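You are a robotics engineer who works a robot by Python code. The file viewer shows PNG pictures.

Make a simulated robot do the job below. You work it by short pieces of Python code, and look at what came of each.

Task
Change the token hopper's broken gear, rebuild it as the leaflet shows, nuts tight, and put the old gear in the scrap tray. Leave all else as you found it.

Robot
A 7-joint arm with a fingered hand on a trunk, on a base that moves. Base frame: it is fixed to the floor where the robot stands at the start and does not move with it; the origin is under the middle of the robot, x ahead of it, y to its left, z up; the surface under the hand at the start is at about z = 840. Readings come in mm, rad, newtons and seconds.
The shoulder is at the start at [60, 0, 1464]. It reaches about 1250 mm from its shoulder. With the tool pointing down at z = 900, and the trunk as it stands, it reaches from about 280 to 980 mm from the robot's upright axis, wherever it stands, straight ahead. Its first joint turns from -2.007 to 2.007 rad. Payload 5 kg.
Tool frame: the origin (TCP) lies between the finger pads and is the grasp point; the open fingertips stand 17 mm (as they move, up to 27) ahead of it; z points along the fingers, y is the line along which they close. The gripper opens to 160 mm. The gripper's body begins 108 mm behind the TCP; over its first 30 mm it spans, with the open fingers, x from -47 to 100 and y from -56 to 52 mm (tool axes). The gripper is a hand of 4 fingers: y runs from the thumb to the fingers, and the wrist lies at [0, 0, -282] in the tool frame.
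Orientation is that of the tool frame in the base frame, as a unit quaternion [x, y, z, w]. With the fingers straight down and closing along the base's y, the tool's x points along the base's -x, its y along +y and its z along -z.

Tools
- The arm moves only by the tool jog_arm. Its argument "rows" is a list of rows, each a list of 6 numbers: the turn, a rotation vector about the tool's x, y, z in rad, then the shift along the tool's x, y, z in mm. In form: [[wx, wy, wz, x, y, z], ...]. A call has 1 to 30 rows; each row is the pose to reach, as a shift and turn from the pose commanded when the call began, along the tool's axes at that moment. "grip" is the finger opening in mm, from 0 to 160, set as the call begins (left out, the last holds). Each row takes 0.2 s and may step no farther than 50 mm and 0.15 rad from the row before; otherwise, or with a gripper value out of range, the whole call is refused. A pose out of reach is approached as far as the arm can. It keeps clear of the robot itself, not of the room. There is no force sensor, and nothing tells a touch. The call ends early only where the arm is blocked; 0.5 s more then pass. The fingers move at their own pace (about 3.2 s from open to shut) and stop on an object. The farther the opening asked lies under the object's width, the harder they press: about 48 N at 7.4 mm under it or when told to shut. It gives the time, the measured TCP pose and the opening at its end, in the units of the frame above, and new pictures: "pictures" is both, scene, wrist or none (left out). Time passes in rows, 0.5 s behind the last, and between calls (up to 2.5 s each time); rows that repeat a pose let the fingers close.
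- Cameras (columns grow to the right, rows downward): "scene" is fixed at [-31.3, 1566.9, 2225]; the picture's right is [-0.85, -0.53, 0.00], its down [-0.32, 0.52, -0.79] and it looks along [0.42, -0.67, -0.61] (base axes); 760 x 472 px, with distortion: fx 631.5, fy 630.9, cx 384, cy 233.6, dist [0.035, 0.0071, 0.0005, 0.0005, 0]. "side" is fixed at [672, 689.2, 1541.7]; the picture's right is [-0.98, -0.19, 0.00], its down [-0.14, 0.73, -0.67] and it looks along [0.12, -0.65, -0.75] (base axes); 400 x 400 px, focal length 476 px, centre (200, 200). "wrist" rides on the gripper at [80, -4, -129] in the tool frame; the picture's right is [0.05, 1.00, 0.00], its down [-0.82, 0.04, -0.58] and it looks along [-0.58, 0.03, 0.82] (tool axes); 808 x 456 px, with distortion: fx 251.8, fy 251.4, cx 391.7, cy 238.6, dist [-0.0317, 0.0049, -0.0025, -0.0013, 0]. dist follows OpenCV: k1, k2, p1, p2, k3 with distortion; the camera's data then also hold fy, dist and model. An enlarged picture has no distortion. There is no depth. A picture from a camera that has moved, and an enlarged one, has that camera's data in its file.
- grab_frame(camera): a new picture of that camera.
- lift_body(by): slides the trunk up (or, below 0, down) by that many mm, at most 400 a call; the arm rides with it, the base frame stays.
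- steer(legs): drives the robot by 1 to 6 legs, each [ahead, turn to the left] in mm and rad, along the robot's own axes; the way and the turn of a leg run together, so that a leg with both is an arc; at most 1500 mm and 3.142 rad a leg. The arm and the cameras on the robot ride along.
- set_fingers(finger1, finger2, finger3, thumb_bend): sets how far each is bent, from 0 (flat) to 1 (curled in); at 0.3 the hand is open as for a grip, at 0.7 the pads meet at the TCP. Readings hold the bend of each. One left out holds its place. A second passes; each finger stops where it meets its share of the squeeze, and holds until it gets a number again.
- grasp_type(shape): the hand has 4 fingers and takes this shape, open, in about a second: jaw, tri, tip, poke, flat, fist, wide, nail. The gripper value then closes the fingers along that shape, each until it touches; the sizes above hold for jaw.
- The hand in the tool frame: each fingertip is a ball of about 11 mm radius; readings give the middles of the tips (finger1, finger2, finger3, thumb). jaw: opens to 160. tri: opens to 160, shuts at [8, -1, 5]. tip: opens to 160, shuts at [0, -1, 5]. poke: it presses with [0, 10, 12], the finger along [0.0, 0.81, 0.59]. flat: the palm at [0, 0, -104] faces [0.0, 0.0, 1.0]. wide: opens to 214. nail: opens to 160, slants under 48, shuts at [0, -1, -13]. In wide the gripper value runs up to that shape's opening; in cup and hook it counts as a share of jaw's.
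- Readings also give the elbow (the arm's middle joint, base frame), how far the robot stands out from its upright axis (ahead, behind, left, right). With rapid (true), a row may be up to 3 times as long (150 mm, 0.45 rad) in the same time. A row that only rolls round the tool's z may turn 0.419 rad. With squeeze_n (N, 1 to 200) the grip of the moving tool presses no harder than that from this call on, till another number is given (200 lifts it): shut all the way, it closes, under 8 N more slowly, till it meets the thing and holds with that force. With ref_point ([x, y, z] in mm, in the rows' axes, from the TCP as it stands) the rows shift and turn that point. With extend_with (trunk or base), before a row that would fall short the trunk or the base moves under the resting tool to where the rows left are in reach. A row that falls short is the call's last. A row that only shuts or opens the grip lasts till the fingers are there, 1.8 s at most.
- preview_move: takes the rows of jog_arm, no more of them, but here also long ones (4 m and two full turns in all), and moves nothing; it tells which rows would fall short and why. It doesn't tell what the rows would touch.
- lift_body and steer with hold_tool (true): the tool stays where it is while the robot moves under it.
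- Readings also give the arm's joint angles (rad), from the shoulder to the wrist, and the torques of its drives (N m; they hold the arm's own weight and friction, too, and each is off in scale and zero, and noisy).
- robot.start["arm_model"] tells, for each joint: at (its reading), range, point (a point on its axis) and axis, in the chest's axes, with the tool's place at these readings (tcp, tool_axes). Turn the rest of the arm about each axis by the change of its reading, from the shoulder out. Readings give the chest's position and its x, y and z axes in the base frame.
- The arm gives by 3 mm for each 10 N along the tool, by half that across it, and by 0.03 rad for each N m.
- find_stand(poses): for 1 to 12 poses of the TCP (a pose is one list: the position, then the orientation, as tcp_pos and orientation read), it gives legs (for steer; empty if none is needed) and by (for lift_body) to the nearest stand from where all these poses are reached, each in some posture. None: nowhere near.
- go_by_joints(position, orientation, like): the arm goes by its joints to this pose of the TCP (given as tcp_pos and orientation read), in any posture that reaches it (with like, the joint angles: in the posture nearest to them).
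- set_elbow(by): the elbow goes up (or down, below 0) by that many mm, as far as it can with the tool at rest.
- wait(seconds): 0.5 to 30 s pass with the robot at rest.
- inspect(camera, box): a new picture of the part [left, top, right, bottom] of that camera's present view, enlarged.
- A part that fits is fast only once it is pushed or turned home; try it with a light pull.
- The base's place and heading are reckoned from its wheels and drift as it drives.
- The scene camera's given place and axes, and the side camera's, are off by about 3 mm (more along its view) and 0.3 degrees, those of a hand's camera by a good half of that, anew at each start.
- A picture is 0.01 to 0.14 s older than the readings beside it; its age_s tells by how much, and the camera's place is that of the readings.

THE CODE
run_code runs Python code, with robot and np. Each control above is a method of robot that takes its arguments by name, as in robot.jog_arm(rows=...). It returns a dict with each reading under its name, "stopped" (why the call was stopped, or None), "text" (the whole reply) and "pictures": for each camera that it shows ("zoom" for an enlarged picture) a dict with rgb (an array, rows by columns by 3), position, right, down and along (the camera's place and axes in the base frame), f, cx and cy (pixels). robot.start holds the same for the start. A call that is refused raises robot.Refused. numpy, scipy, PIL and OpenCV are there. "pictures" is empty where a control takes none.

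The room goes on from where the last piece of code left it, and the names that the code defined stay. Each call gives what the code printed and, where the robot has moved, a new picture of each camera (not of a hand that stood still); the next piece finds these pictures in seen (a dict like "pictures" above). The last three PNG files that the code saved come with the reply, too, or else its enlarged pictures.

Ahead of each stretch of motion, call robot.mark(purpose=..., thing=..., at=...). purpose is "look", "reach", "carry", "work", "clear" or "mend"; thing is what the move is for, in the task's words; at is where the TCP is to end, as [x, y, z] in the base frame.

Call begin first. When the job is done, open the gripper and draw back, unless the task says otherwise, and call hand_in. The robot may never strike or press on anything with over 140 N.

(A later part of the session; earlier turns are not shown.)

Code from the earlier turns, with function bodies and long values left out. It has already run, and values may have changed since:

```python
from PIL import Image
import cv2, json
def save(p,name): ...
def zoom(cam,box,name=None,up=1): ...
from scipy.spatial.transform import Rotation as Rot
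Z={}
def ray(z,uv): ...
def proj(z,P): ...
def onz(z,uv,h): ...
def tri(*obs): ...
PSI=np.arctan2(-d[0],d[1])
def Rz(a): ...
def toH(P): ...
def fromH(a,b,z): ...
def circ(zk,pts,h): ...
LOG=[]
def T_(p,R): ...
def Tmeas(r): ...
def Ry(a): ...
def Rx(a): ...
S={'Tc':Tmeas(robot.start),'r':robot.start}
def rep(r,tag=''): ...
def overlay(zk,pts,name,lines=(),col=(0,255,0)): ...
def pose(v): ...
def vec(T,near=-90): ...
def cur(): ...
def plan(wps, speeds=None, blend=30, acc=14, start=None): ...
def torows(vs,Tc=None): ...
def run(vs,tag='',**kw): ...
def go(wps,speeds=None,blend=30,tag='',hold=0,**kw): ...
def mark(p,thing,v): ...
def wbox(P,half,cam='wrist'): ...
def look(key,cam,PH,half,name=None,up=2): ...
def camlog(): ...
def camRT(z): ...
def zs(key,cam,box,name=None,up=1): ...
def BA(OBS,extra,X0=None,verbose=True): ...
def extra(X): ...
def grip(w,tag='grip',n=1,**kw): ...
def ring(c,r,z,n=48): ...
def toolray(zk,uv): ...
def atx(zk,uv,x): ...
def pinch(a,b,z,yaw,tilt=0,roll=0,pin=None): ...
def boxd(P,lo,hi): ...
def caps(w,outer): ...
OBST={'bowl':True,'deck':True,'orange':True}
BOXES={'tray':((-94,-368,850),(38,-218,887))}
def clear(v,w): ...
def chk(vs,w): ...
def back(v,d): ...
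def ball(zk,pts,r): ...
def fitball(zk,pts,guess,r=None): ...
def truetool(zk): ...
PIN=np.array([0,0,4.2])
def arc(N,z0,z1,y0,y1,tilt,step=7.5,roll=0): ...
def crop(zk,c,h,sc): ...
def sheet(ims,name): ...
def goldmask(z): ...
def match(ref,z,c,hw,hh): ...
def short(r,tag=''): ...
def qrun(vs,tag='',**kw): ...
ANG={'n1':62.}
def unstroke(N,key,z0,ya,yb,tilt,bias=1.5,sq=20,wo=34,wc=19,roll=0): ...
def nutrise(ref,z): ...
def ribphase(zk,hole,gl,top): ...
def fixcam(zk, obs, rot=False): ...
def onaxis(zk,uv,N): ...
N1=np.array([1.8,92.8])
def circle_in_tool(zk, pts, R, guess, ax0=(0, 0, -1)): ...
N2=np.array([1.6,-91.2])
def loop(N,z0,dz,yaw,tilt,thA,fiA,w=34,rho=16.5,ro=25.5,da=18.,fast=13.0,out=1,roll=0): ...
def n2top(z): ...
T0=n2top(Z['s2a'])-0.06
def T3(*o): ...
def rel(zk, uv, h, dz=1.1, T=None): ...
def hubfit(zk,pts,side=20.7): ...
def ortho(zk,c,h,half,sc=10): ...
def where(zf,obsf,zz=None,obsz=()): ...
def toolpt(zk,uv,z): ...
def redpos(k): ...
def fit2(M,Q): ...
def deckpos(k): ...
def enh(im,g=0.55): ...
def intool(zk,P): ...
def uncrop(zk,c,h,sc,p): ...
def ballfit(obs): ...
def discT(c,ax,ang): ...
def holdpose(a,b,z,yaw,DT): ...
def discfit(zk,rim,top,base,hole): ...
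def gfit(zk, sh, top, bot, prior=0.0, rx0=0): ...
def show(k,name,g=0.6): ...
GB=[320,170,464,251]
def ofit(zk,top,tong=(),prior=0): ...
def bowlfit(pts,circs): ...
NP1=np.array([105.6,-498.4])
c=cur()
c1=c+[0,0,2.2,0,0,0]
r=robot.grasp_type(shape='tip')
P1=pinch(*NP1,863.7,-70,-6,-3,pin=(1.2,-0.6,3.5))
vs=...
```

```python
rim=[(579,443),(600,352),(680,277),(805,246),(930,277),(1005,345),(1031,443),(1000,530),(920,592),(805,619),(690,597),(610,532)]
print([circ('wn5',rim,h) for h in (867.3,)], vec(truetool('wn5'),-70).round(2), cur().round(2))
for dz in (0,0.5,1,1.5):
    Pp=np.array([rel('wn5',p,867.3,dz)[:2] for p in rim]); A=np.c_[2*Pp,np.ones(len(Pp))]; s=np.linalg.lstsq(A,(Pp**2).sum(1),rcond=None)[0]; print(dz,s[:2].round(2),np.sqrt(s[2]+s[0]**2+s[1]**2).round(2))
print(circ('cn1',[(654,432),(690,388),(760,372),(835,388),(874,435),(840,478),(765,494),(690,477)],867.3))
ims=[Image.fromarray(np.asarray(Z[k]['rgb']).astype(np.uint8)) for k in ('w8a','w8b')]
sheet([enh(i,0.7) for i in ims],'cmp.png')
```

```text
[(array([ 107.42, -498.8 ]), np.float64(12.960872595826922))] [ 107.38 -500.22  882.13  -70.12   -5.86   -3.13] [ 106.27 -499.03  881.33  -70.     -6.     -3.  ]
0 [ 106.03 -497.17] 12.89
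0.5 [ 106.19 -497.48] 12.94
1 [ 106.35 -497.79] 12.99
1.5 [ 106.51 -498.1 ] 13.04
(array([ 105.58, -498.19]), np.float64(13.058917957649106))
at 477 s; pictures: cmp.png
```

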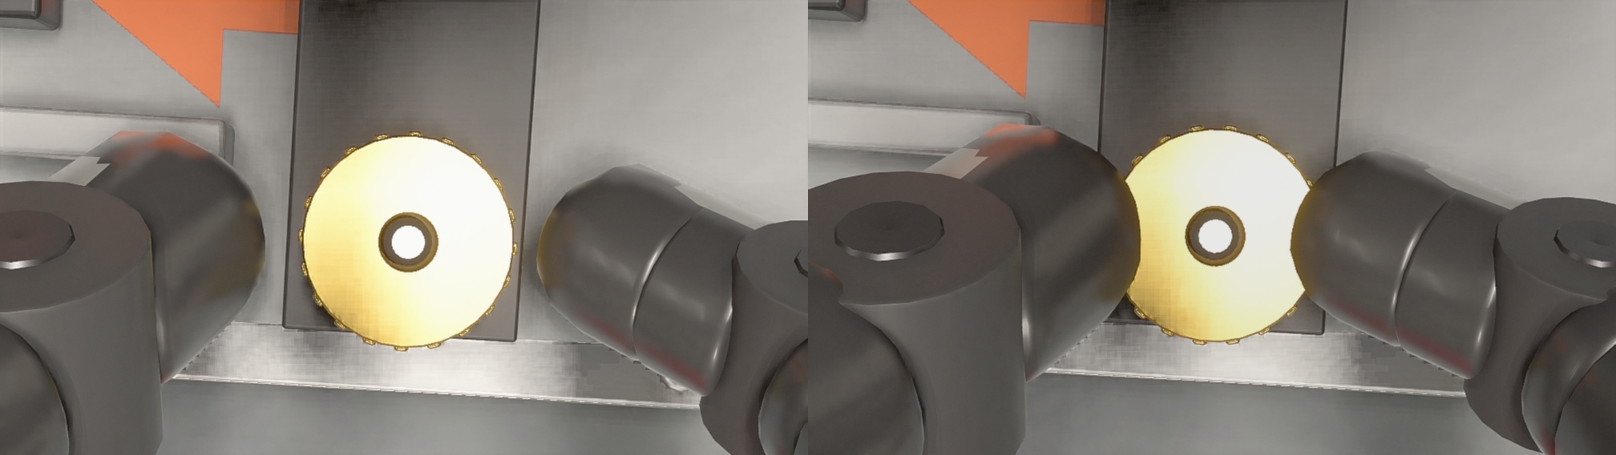

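```python
PN=(1.3,-0.6,3.5)
P1=pinch(106.3,-497.7,863.6,-70,-6,-3,pin=PN)
go([P1],[6],tag='n1-down')
run([P1]*4,'n1-pinch',grip=0,squeeze_n=18)
zs('wn6','wrist',GB,None,2)
I1=pinch(*N1,939.4+16+4-2.8-0.9,-70,-6,-3,pin=PN)
vs=plan([P1+[0,0,60,0,0,0],(70,-330,1050,-70,-6,-3),(5,-40,1062,-75,-6,-3),(2,112,1058,-76,-6,-3),I1+[0,12,45,0,0,0],I1+[0,0,14,0,0,0],I1],[30,46,46,42,30,20,7],blend=[35,70,50,32,20,8],acc=12)
chk(vs,24); print(np.round(vs,0)[:,:4].tolist())
show('wn6','a.png',0.7)
```

```text
[n1-down] t=478.4 H=[ 106.76 -499.04  872.7 ] dpH=[-0.25 -0.61  5.46] drH(mrad)=[ 2.86  4.7  -4.32] w=38.1 stop=None
    tips [[29.5, 123.9, -15.0], [0.4, 28.6, 7.7], [-30.3, 125.3, -14.0], [-0.6, -31.3, 4.0]] 
    q [-0.024, 1.326, -0.494, 1.763, 1.562, 0.393, -1.798] tau [0.63, -39.46, -11.18, -3.47, 0.71, -0.07, 0.75] chest z 1471.2
[n1-pinch] t=480.5 H=[ 106.5  -499.29  872.2 ] dpH=[-0.5  -0.86  4.96] drH(mrad)=[ 2.75  4.82 -1.5 ] w=22.4 stop=None
    tips [[30.2, 102.3, 2.4], [0.4, 17.6, 6.4], [-29.5, 103.8, 1.0], [0.4, -23.8, 3.4]] 
    q [-0.023, 1.328, -0.494, 1.763, 1.564, 0.391, -1.801] tau [0.58, -40.91, -10.59, -3.93, 0.87, 0.06, 0.76] chest z 1471.3
23 rows; clearance bowl,deck,orange,rib,leaflet,table,boxes [  8.   21.3 112.2 117.1  72.4  10.3  32.5] [20 22 13 12  5  0 22]
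[[107.0, -498.0, 877.0, -70.0], [107.0, -498.0, 898.0, -70.0], [105.0, -489.0, 929.0, -70.0], [98.0, -457.0, 957.0, -70.0], [90.0, -422.0, 983.0, -70.0], [82.0, -386.0, 1009.0, -70.0], [74.0, -348.0, 1032.0, -70.0], [65.0, -306.0, 1047.0, -71.0], [55.0, -262.0, 1053.0, -71.0], [45.0, -218.0, 1055.0, -72.0], [35.0, -174.0, 1056.0, -73.0], [25.0, -130.0, 1058.0, -73.0], [15.0, -87.0, 1060.0, -74.0], [8.0, -43.0, 1061.0, -75.0], [4.0, -1.0, 1061.0, -75.0], [3.0, 40.0, 1060.0, -76.0], [3.0, 81.0, 1059.0, -76.0], [2.0, 108.0, 1041.0, -74.0], [2.0, 105.0, 1012.0, -71.0], [3.0, 99.0, 991.0, -70.0], [3.0, 93.0, 974.0, -70.0], [3.0, 92.0, 965.0, -70.0], [3.0, 92.0, 959.0, -70.0]]
at 480 s; pictures: scene, wrist, side, a.png
```

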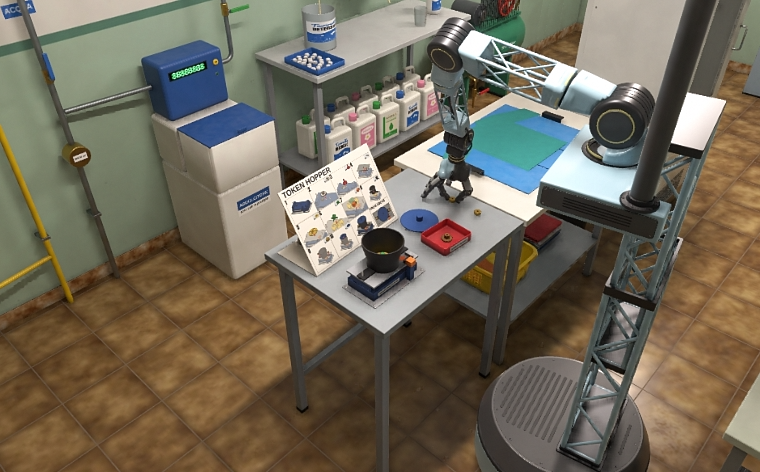

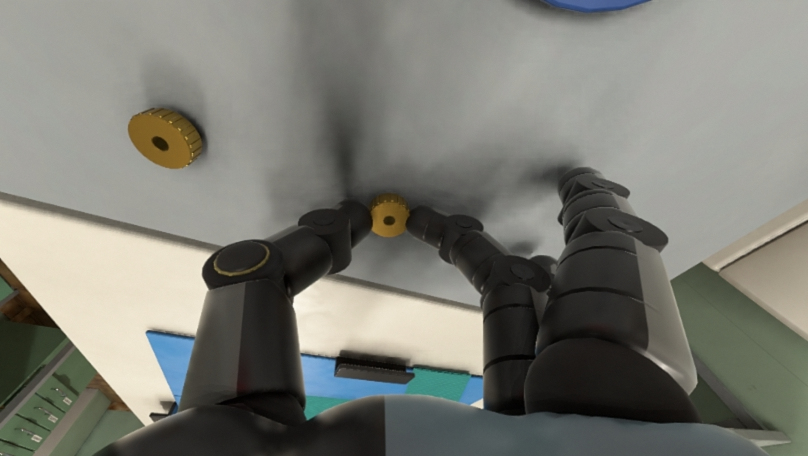

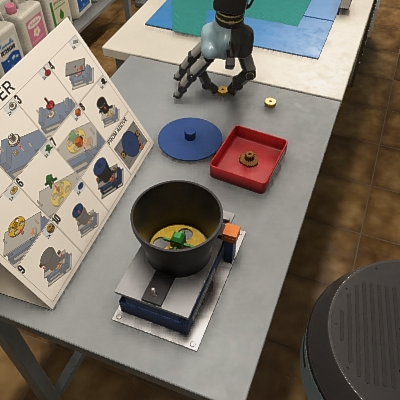

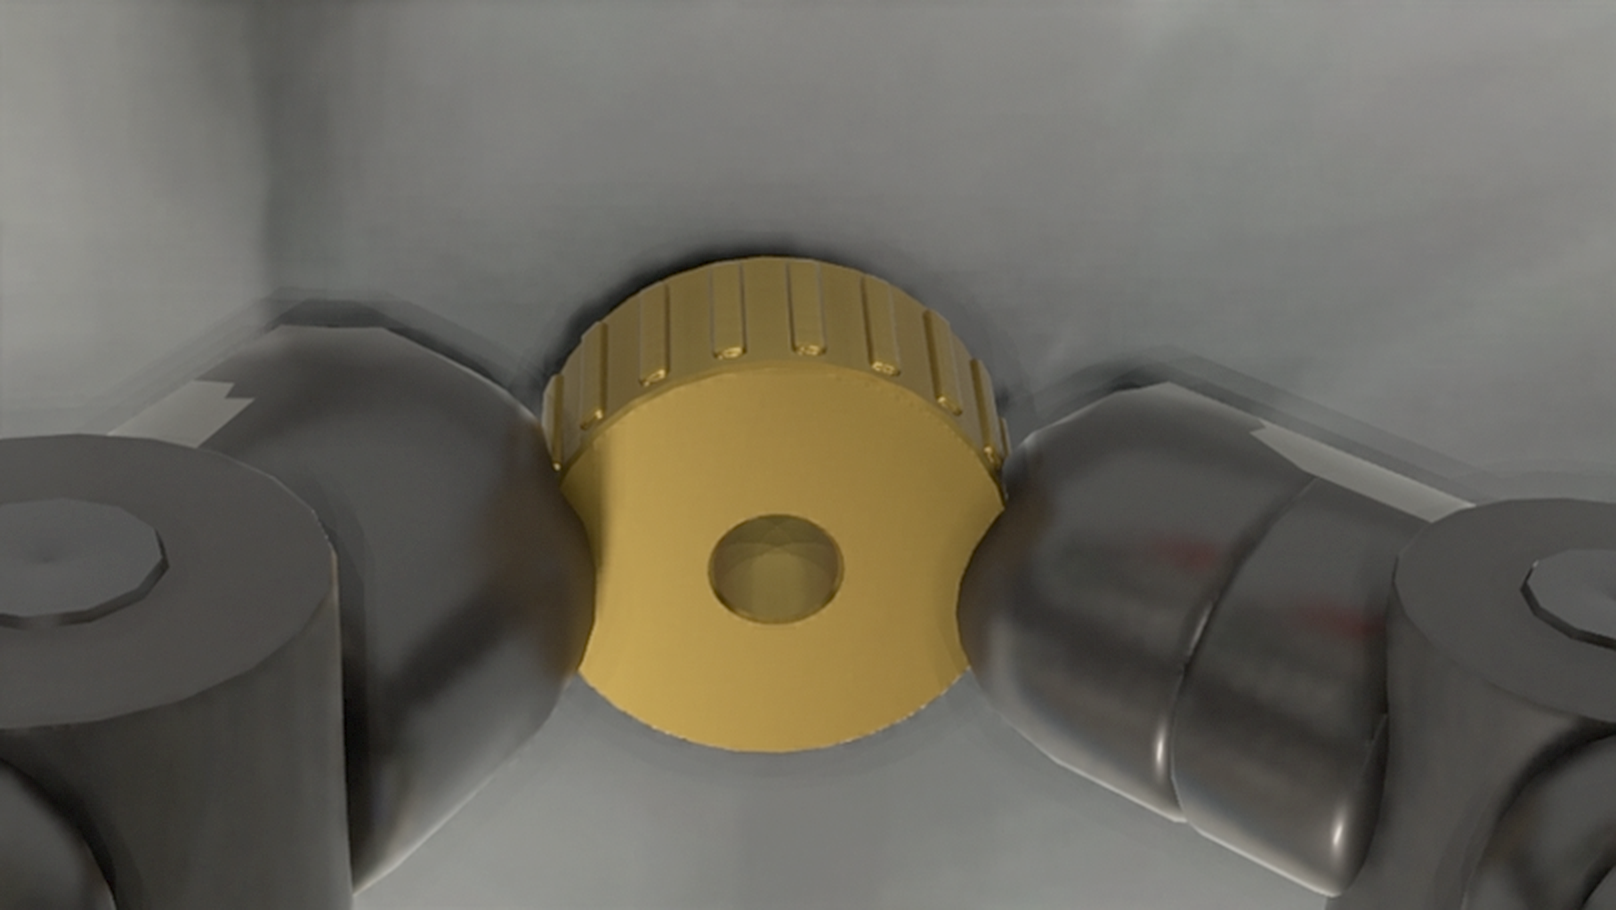

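```python
rim6=[(562,480),(625,402),(700,365),(775,356),(860,372),(940,412),(1002,495),(965,672),(880,730),(775,753),(670,735),(585,677)]
cc=circle_in_tool('wn6',rim6,13.0,[1,0,3],ax0=(0,0,-1)); print(cc)
print(circle_in_tool('wn5',rim,13.0,[1,0,13]))
print(circ('wn6',rim6,867.3), vec(truetool('wn6'),-70).round(2))
look('cn6','scene',(140,-490,868),24,None,2); show('cn6','a.png',0.7)
look('sn6','side',(140,-490,868),40,None,2); show('sn6','b.png',0.7)
print(S['r']['text'])
```

```text
(array([ 0.17, -1.81,  5.31]), array([-0.04,  0.03, -1.  ]), np.float64(0.2000213668676576))
(array([ 2.92, -0.34, 14.42]), array([-0.12,  0.02, -0.99]), np.float64(0.11744302501751136))
(array([ 103.57, -499.97]), np.float64(13.173098691750178)) [ 105.56 -500.42  870.61  -69.99   -5.87   -2.89]
time_s: 480.5
tcp_pos: [802.8, -254.9, 872.2]
orientation: [0.646, 0.761, -0.014, 0.054]
gripper_width: 22.4
shape: tip
bend: [0.21, 0.67, 0.19, 0.63]
fingertips: [[30.2, 102.3, 2.4], [0.4, 17.6, 6.4], [-29.5, 103.8, 1.0], [0.4, -23.8, 3.4]]
joint angles: [-0.023, 1.328, -0.494, 1.763, 1.564, 0.391, -1.801]
joint torques: [0.58, -40.91, -10.59, -3.93, 0.87, 0.06, 0.76]
elbow: [726.1, -12.9, 1554.4]
joints allow a turn about the tool's z of: [4.712, -3.665]
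trunk travel left (down, up): [-826.0, 164.0]
robot x, y, heading: [174.8, -0.5, -0.005]
stands out: [753.0, 310.0, 350.0, 350.0]
chest position: [171.6, -1.6, 1471.3]
chest axes: [[1.0, -0.0034, 0.0001], [0.0034, 1.0, -0.0001], [-0.0001, 0.0001, 1.0]]
at 480 s; pictures: a.png, b.png
```

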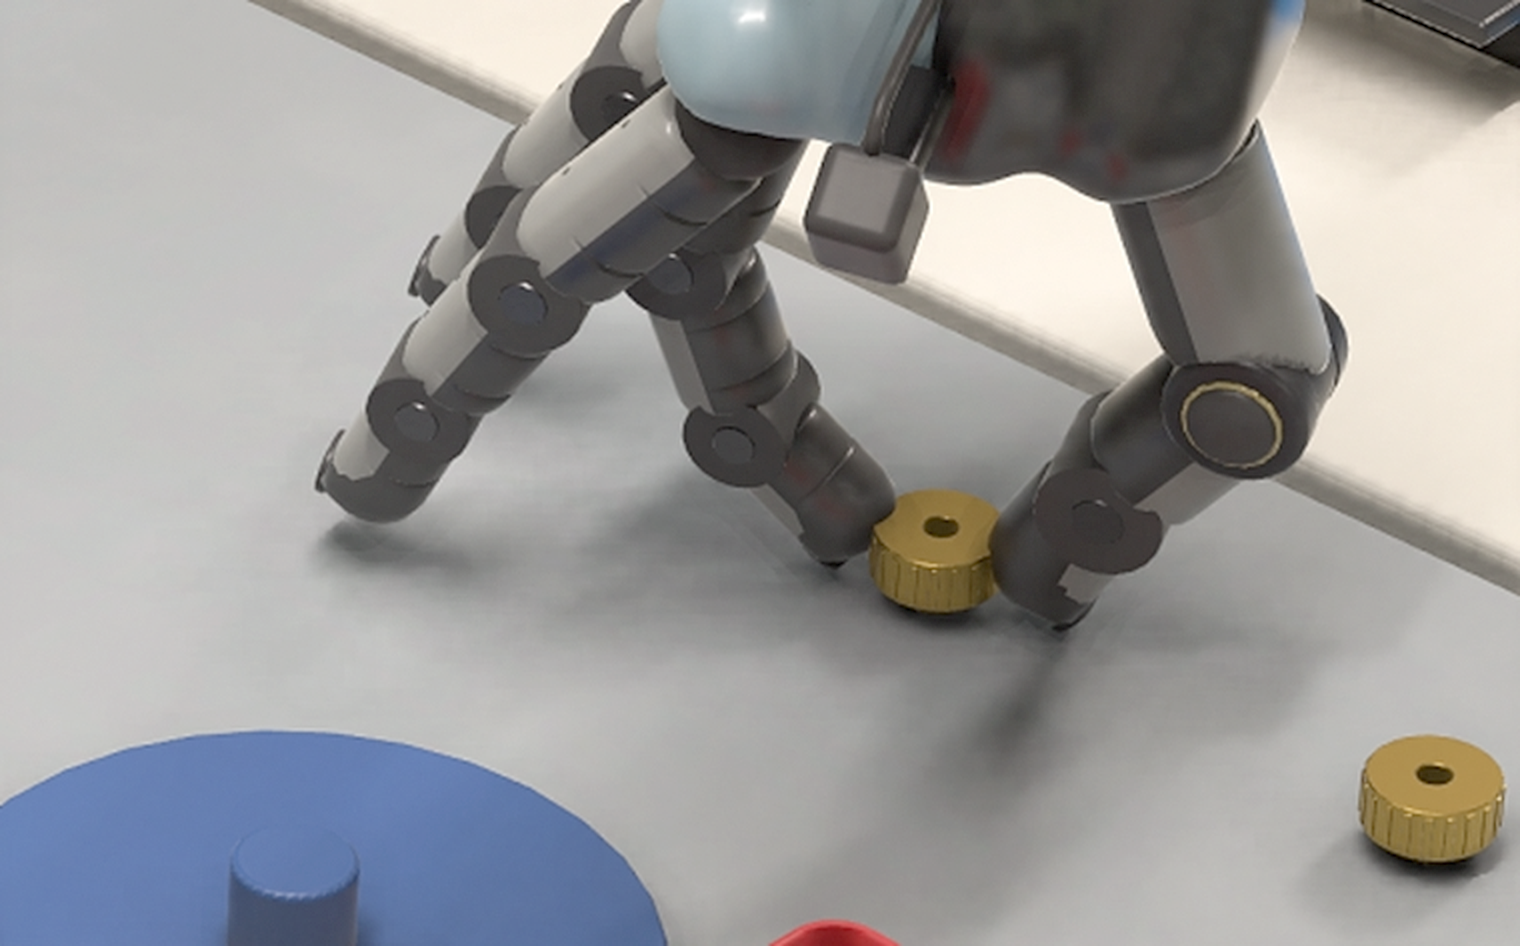

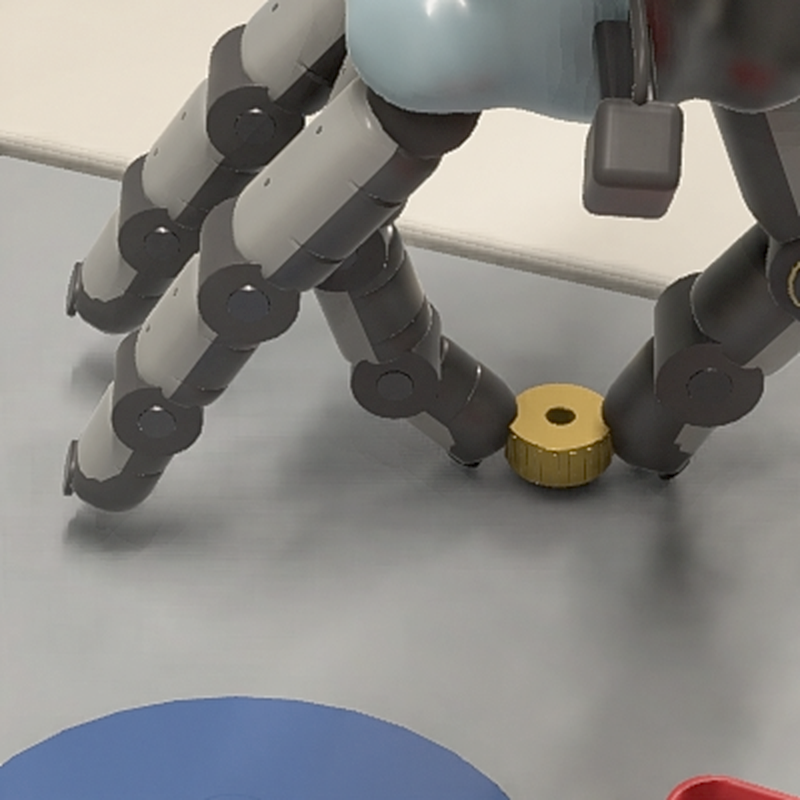

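```python
mark('carry','first nut',I1)
go([P1+[0,0,30,0,0,0]],[12],tag='n1-lift')
zs('wn7','wrist',GB,None,2); show('wn7','a.png',0.7); print(match(Z['wn6'],Z['wn7'],(388,230),80,90))
look('cn7','scene',(105,-498,885),8,None,2); show('cn7','b.png',0.7)
look('sn7','side',(105,-498,885),34,None,2); show('sn7','c.png',0.7)
```

```text
[n1-lift] t=481.5 H=[ 106.53 -498.37  897.4 ] dpH=[-0.47  0.06  0.16] drH(mrad)=[ 2.63  0.24 -4.15] w=22.4 stop=None
    tips [[30.0, 94.2, 4.0], [0.4, 17.6, 6.4], [-29.7, 95.8, 4.1], [0.4, -23.8, 3.4]] 
    q [-0.031, 1.276, -0.504, 1.801, 1.534, 0.398, -1.787] tau [0.88, -42.41, -12.42, -3.99, 0.52, -0.14, 0.79] chest z 1471.3
(array([0., 0.]), 0.7179326415061951)
at 482 s; pictures: scene, wrist, side, a.png, b.png, c.png
```

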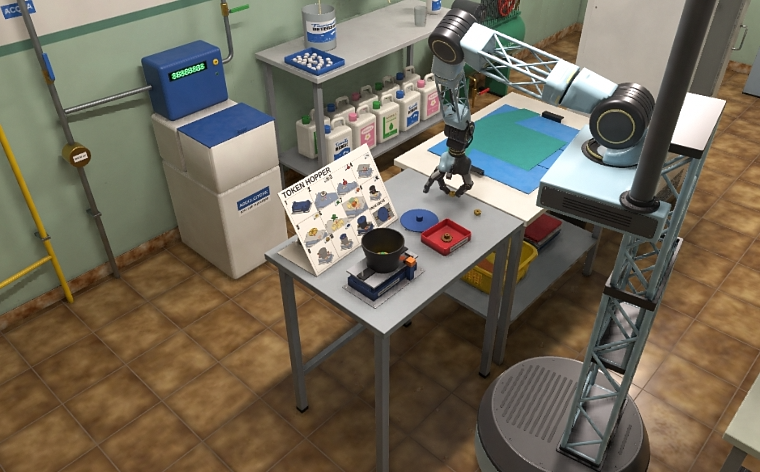

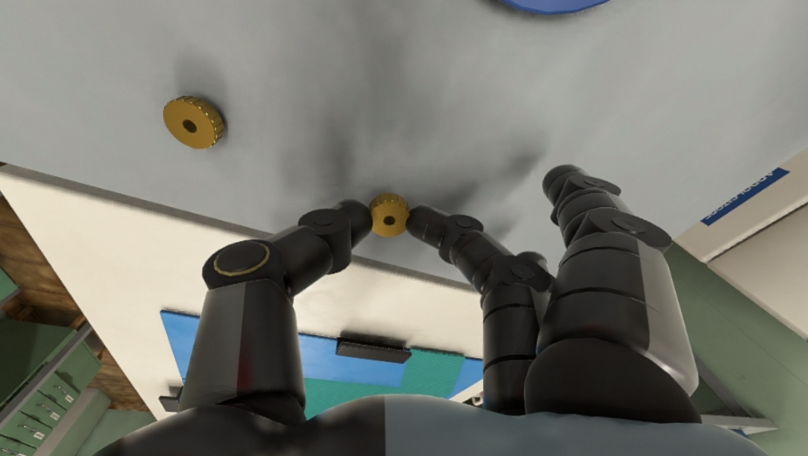

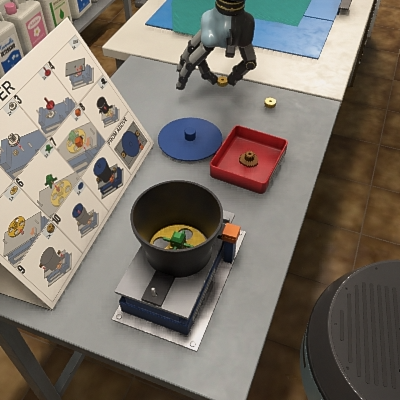

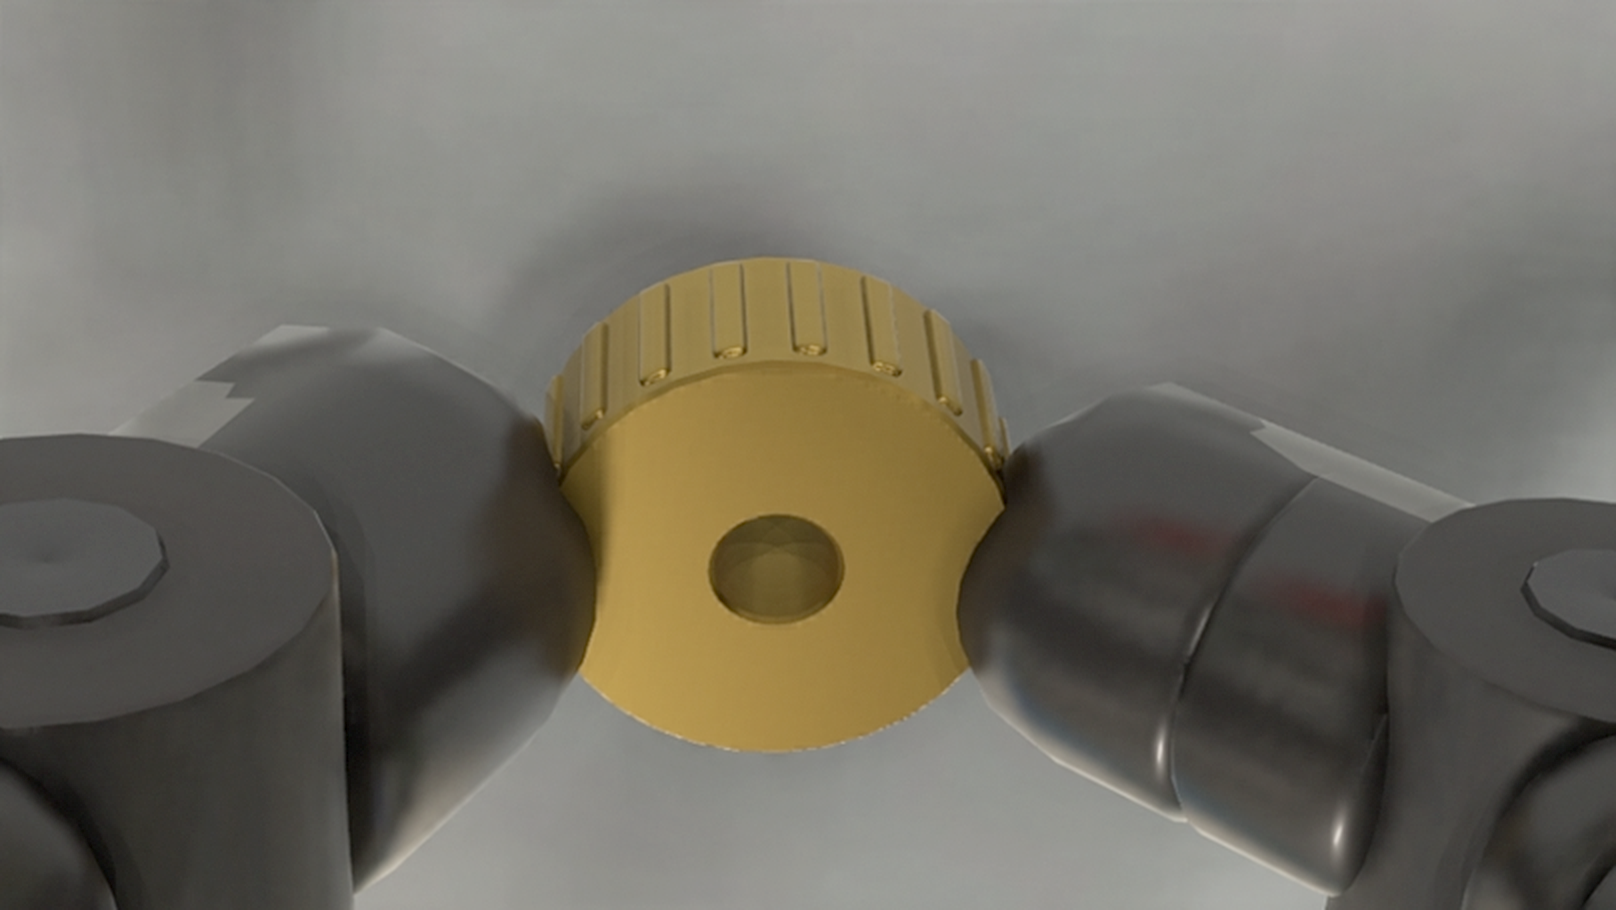

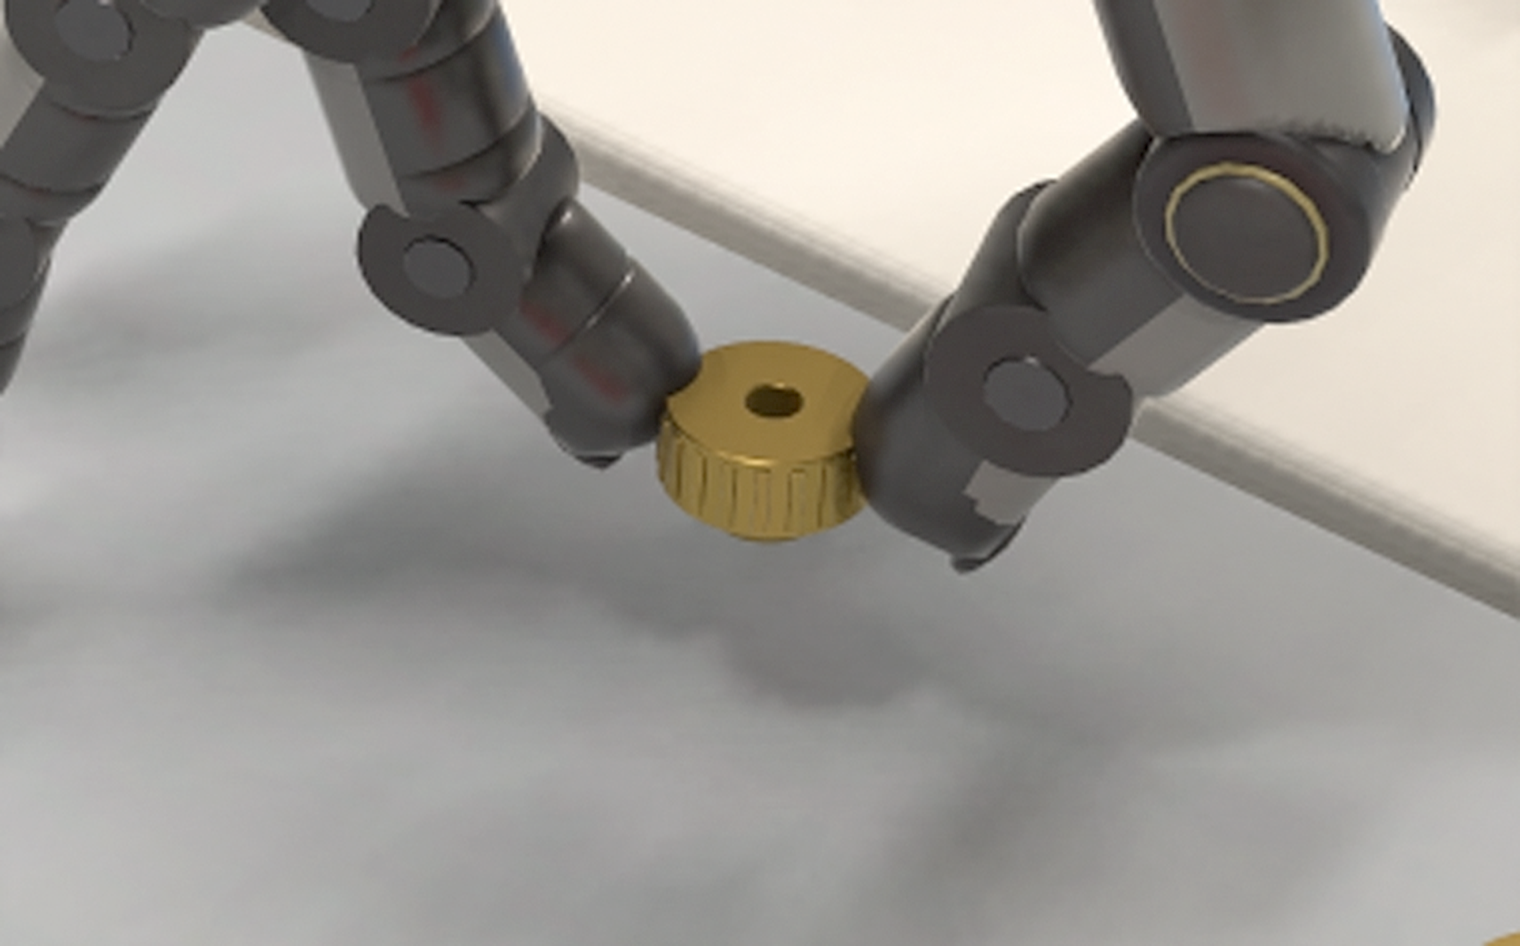

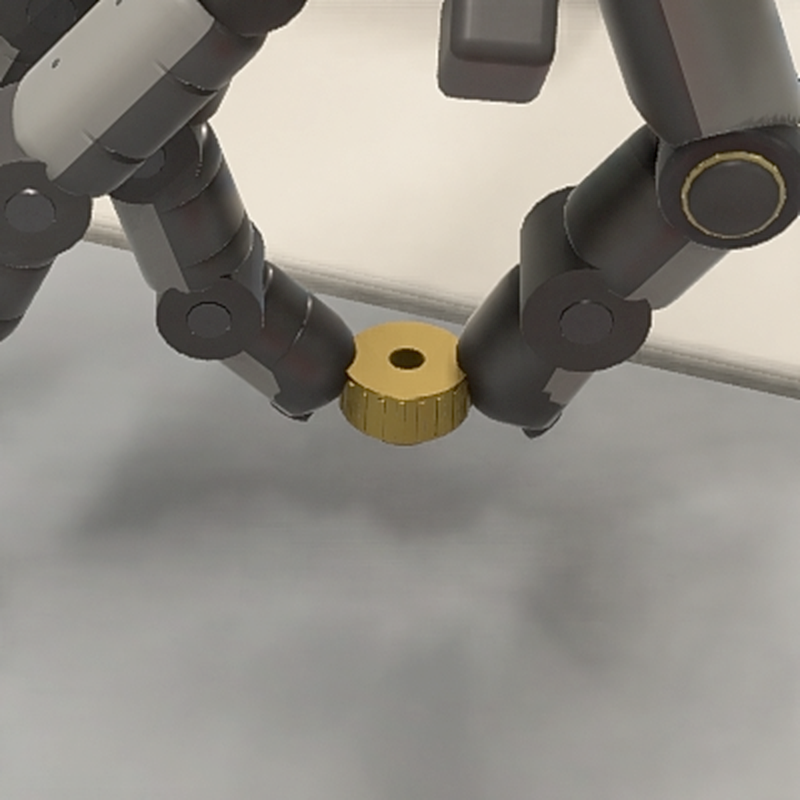

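```python
NT=(0.6,-1.8,4.5)
I1=pinch(*N1,959.4-0.8,-77,-6,-3,pin=NT)
vs=plan([cur()+[-3,5,40,0,0,0],(20,-300,1040,-74,-6,-3),(-105,-40,1052,-80,-6,-3),(-60,105,1048,-80,-6,-3),I1+[-3,14,60,0,0,0],I1+[0,0,16,0,0,0],I1],[30,44,42,36,28,20,7],blend=[25,70,70,40,25,10],acc=10)
chk(vs,24); print(np.round(vs,0)[:,:4].tolist())
print(robot.preview_move(rows=torows(vs))['text'][:100])
```

```text
26 rows; clearance bowl,deck,orange,rib,leaflet,table,boxes [ 12.3  25.2  96.8 106.2  84.5  39.2  36.4] [23 25 14 13  4  0 25]
[[106.0, -497.0, 906.0, -70.0], [105.0, -495.0, 924.0, -70.0], [98.0, -479.0, 945.0, -70.0], [84.0, -448.0, 961.0, -71.0], [69.0, -413.0, 980.0, -72.0], [54.0, -377.0, 999.0, -72.0], [38.0, -342.0, 1017.0, -73.0], [22.0, -305.0, 1031.0, -74.0], [5.0, -268.0, 1040.0, -75.0], [-13.0, -231.0, 1043.0, -76.0], [-31.0, -194.0, 1045.0, -76.0], [-49.0, -157.0, 1047.0, -77.0], [-66.0, -120.0, 1048.0, -78.0], [-83.0, -83.0, 1050.0, -79.0], [-92.0, -45.0, 1051.0, -80.0], [-92.0, -8.0, 1051.0, -80.0], [-84.0, 27.0, 1050.0, -80.0], [-74.0, 60.0, 1049.0, -80.0], [-60.0, 91.0, 1047.0, -80.0], [-36.0, 105.0, 1038.0, -79.0], [-12.0, 106.0, 1027.0, -78.0], [0.0, 102.0, 1009.0, -77.0], [3.0, 97.0, 990.0, -77.0], [3.0, 93.0, 976.0, -77.0], [3.0, 93.0, 969.0, -77.0], [3.0, 93.0, 963.0, -77.0]]
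every row is in reach
fingertips at the last pose, as now bent (base frame): [[905.0, 380.0, 962.0],
at 482 s; pictures: scene, wrist, side
```

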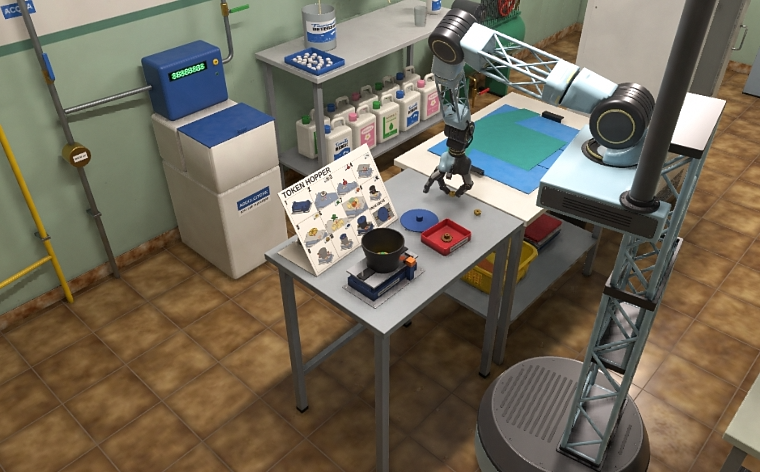

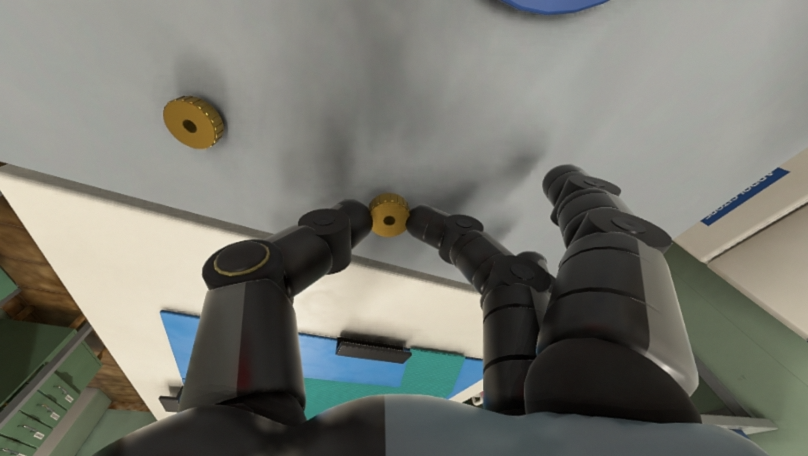

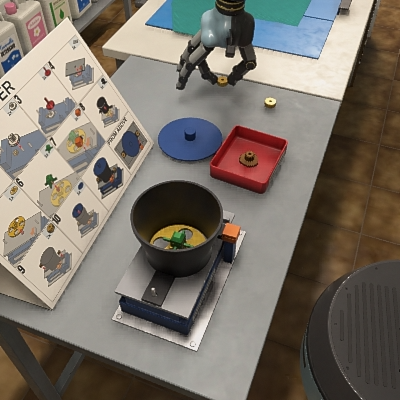

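```python
run(vs,'n1-carry')
zs('wn8','wrist',GB,None,2); print(match(Z['wn7'],Z['wn8'],(388,250),70,70))
zs('wn8b','wrist',[320,145,464,226],None,2); show('wn8b','a.png',0.7)
look('cn8','scene',(*N1,945),8,None,2); show('cn8','b.png',0.7)
look('sn8','side',(*N1,945),34,None,2); show('sn8','c.png',0.7)
```

```text
[n1-carry] t=487.2 H=[  3.35  94.49 964.6 ] dpH=[-0.    1.45  1.37] drH(mrad)=[-0.47 -2.61 -3.99] w=21.9 stop=None
    tips [[30.0, 94.2, 4.0], [0.4, 17.6, 6.4], [-29.7, 95.8, 4.1], [0.4, -23.8, 3.4]] 
    q [-1.086, 1.274, -0.684, 1.651, 1.059, 0.623, -0.183] tau [1.54, -44.07, -15.48, -5.03, 0.45, -0.38, 0.72] chest z 1472.3
(array([ 1., -1.]), 0.8970968723297119)
at 487 s; pictures: scene, wrist, side, a.png, b.png, c.png
```

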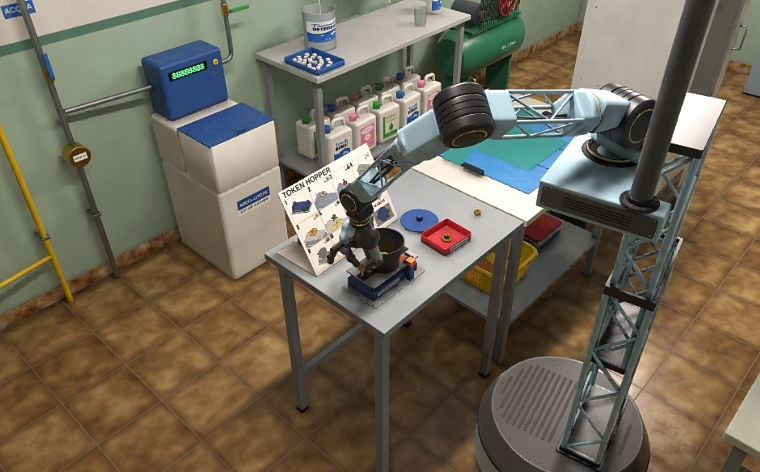

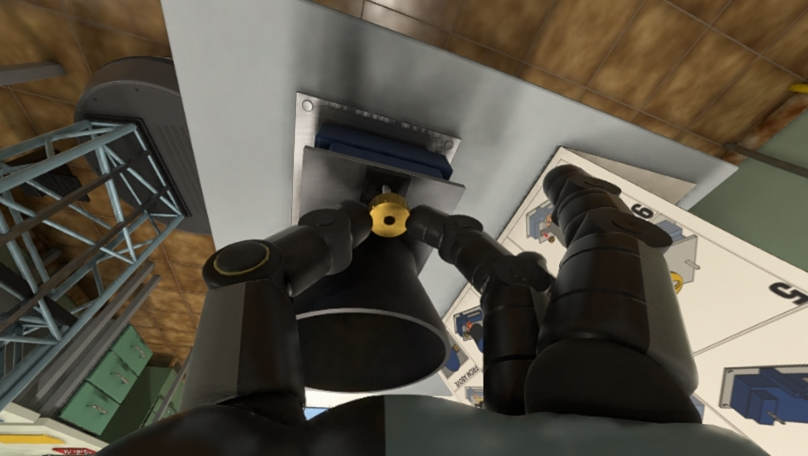

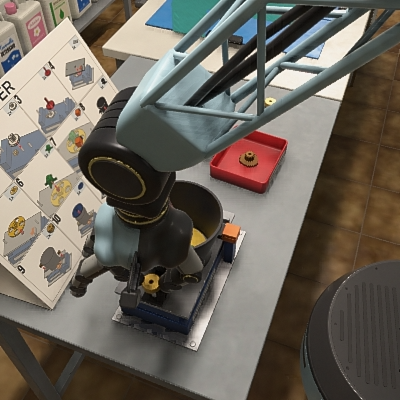

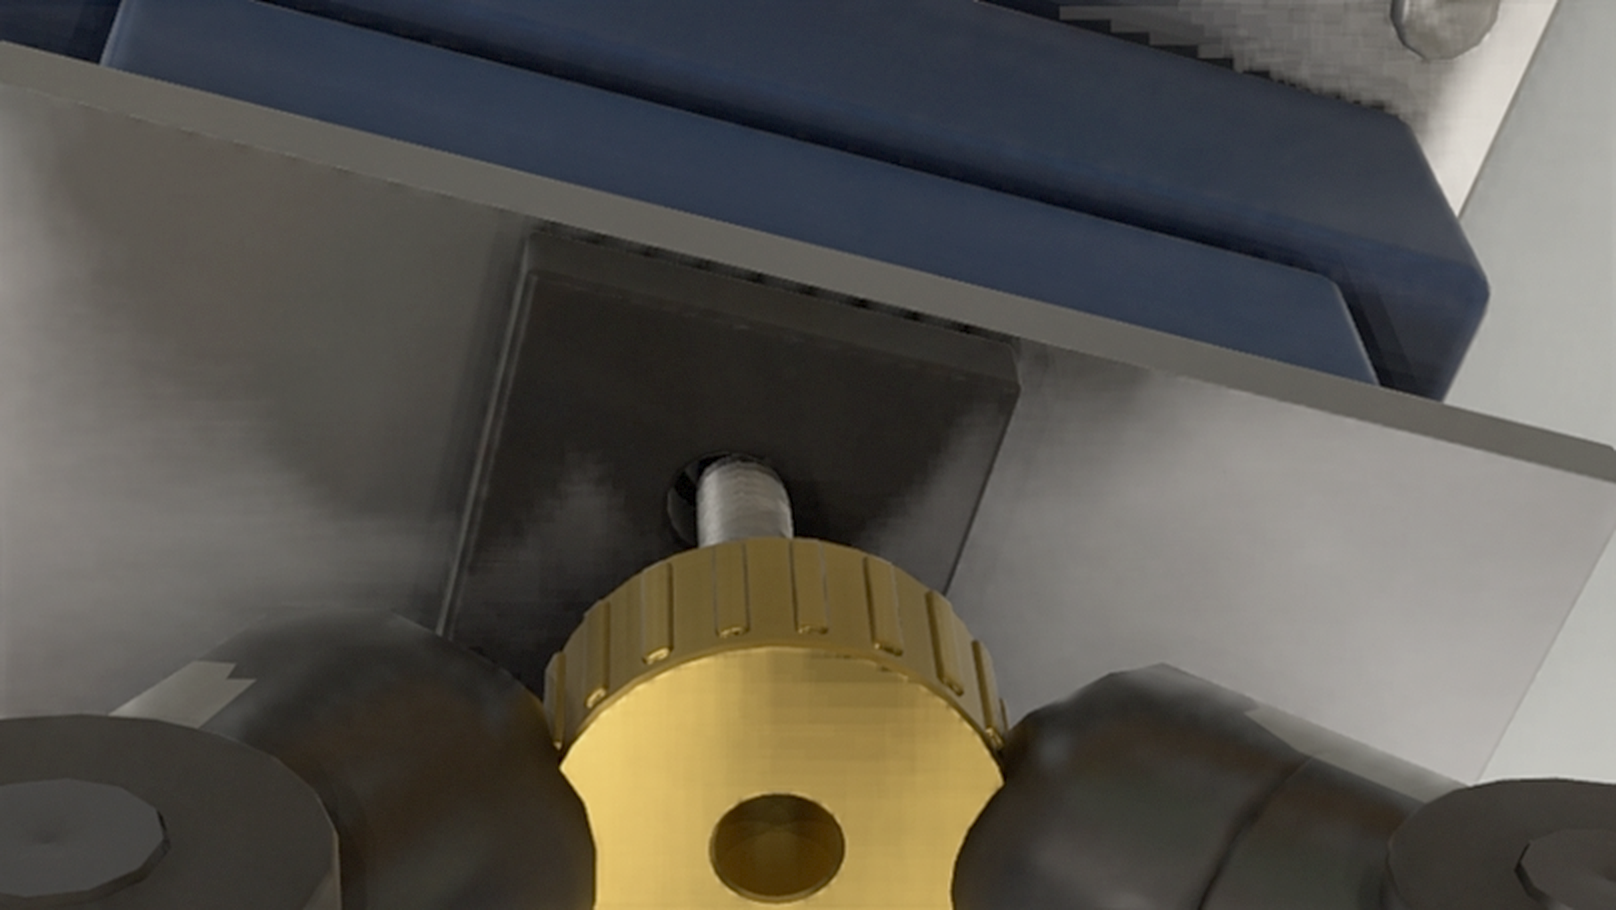

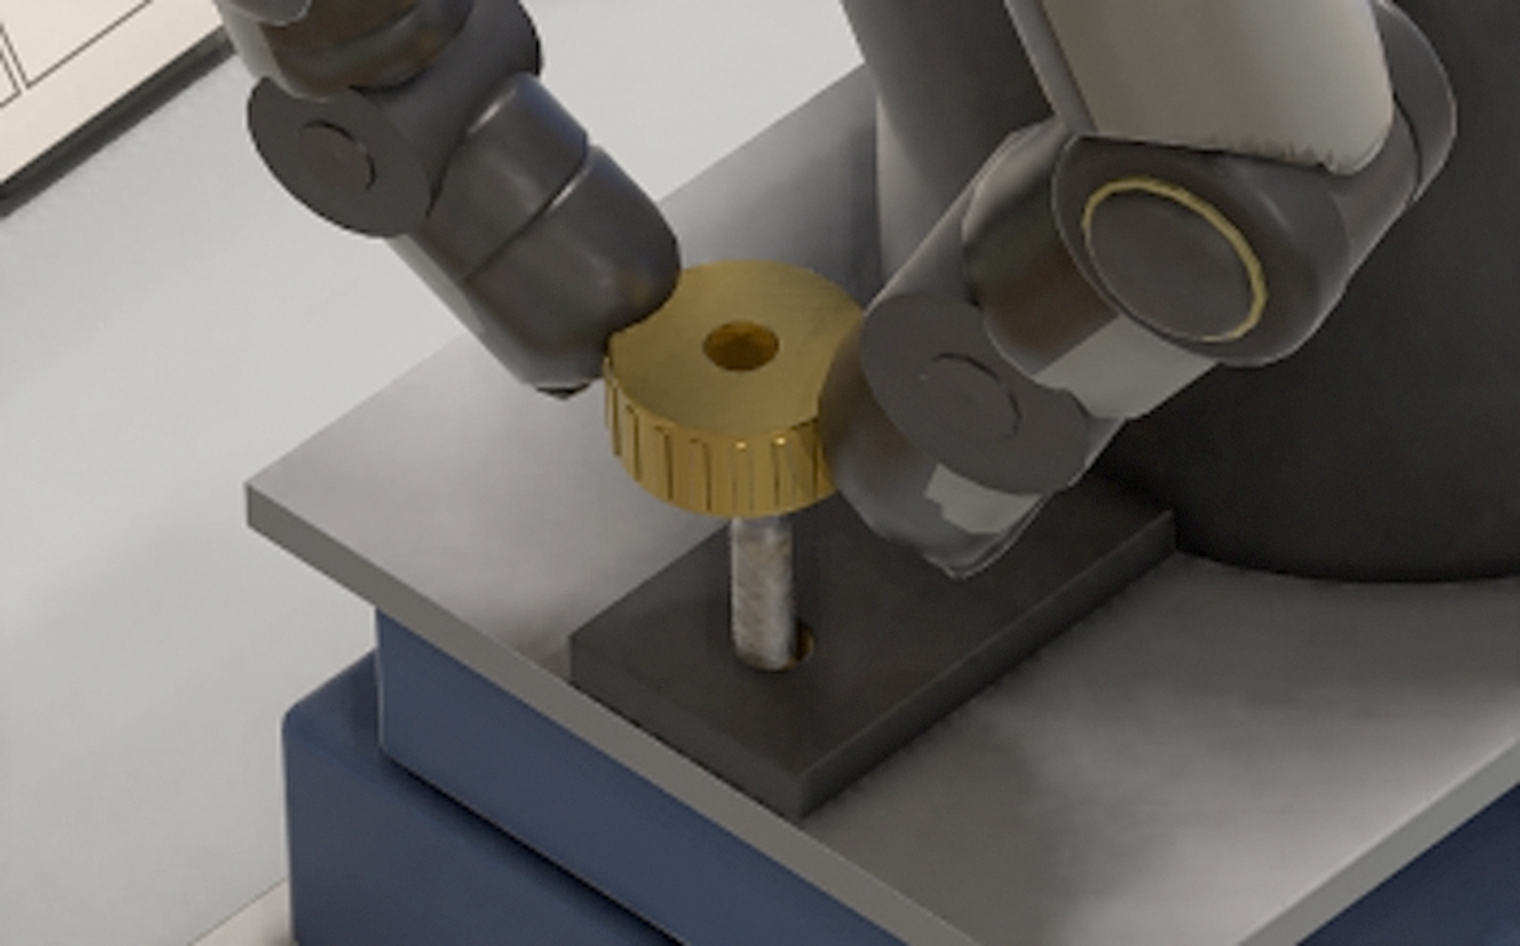

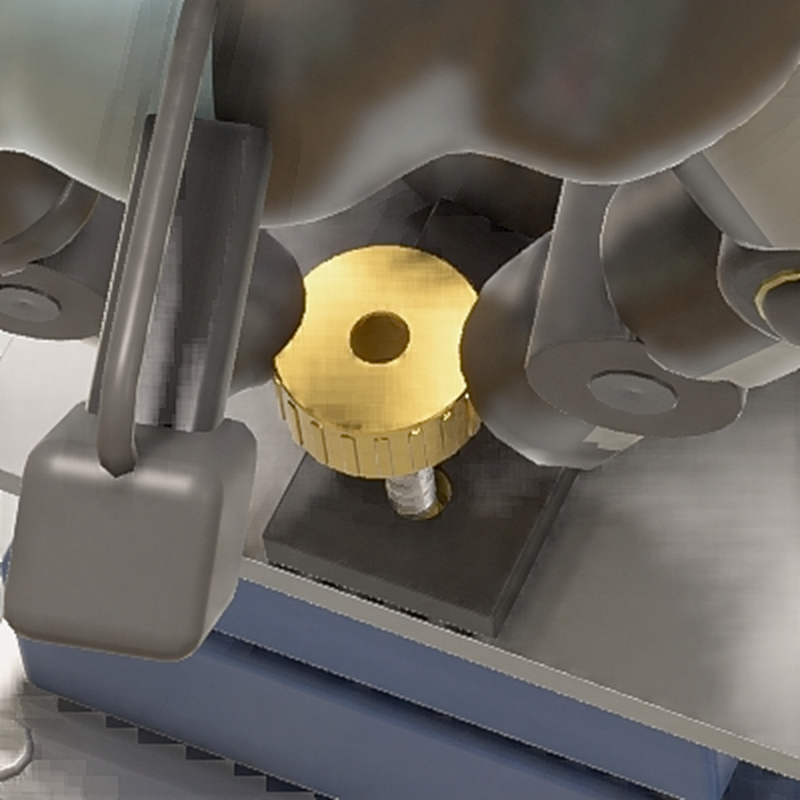

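```python
print(T3(('cn8',(741,346)),('sn8',(380,337))),T3(('cn8',(741,346)),('wn8b',(778,848))),T3(('cn8',(741,346)),('sn8',(380,337)),('wn8b',(778,848))))
# the stud's axis as each camera sees it
for k,uv in (('cn8',(762,530)),('cn8',(765,640)),('sn8',(409,480)),('sn8',(414,503)),('wn8b',(745,520)),('wn8b',(743,495))):
    print(k,onaxis(k,uv,N1).round(2))
for k,uv in (('cn8',(741,346)),('sn8',(380,337)),('wn8b',(778,848))): print('nut',k,onaxis(k,uv,N1).round(2))
for k,u1,u2 in (('cn8',(757,325),(741,346)),): pass
print('ear corners',T3(('cn8',(802,768)),('wn8b',(528,268))),T3(('cn8',(570,637)),('wn8b',(1021,385))),T3(('cn8',(802,768)),('sn8',(493,612))),T3(('cn8',(570,637)),('sn8',(264,537))))
```

```text
(array([  2. ,  94.7, 962.3]), np.float64(0.0)) (array([  1.3,  95.7, 963.1]), np.float64(0.3)) (array([  1.7,  95.2, 962.6]), np.float64(0.5))
cn8 [  1.79  92.79 937.57]
cn8 [  1.8   92.8  923.25]
sn8 [  2.06  92.96 925.84]
sn8 [  1.88  92.85 920.11]
wn8b [  1.83  92.81 923.64]
wn8b [  1.82  92.81 920.47]
nut cn8 [  2.86  93.87 961.31]
nut sn8 [  2.88  93.49 959.88]
nut wn8b [  2.38  93.   958.78]
ear corners (array([-15.9, 106.6, 925.7]), np.float64(0.7)) (array([ 15.9, 106.3, 923.8]), np.float64(0.3)) (array([-15.2, 105.3, 924.8]), np.float64(0.1)) (array([ 16.3, 105.6, 923.3]), np.float64(0.1))
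at 487 s; pictures: none, as the robot has not moved
```

```python
I1=I1+[0.1,-2.0,0,0,0,0]
go([I1+[0,0,-2.5,0,0,0],I1+[0,0,-5.5,0,0,0]],[2.2,2.2],blend=1,tag='n1-near')
def goldc(k,uv0,r):
    # centre of the dark hole near uv0 (display px)
    z=Z[k]; a=np.asarray(z['rgb']).astype(float); up=z['up']; g=cv2.GaussianBlur(a.sum(2),(0,0),0.8)
    u,v=int(uv0[0]/up),int(uv0[1]/up); R=int(r/up); w=g[v-R:v+R,u-R:u+R]; th=(np.percentile(w,5)+np.median(w))/2
    n,lab,st,cen=cv2.connectedComponentsWithStats((w<th).astype(np.uint8)); i=1+np.argmin(np.linalg.norm(cen[1:]-R,axis=1)-0.02*st[1:,4])
    x,y,ww,hh,_=st[i]; return ((u-R+x+ww/2)*up,(v-R+y+hh/2)*up)
zs('wn9b','wrist',[320,145,464,226],None,2); show('wn9b','a.png',0.7)
look('cn9','scene',(*N1,945),8,None,2); show('cn9','b.png',0.7)
look('sn9','side',(*N1,945),34,None,2); show('sn9','c.png',0.7)
```

```text
[n1-near] t=488.1 H=[  3.47  91.15 959.5 ] dpH=[0.02 0.12 1.77] drH(mrad)=[-0.47 -2.61 -3.99] w=21.9 stop=None
    tips [[30.0, 94.2, 4.0], [0.4, 17.6, 6.4], [-29.7, 95.8, 4.1], [0.4, -23.8, 3.4]] 
    q [-1.077, 1.279, -0.675, 1.651, 1.065, 0.614, -0.19] tau [1.95, -43.83, -14.82, -4.98, 0.44, -0.41, 0.73] chest z 1472.3
at 488 s; pictures: scene, wrist, side, a.png, b.png, c.png
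```

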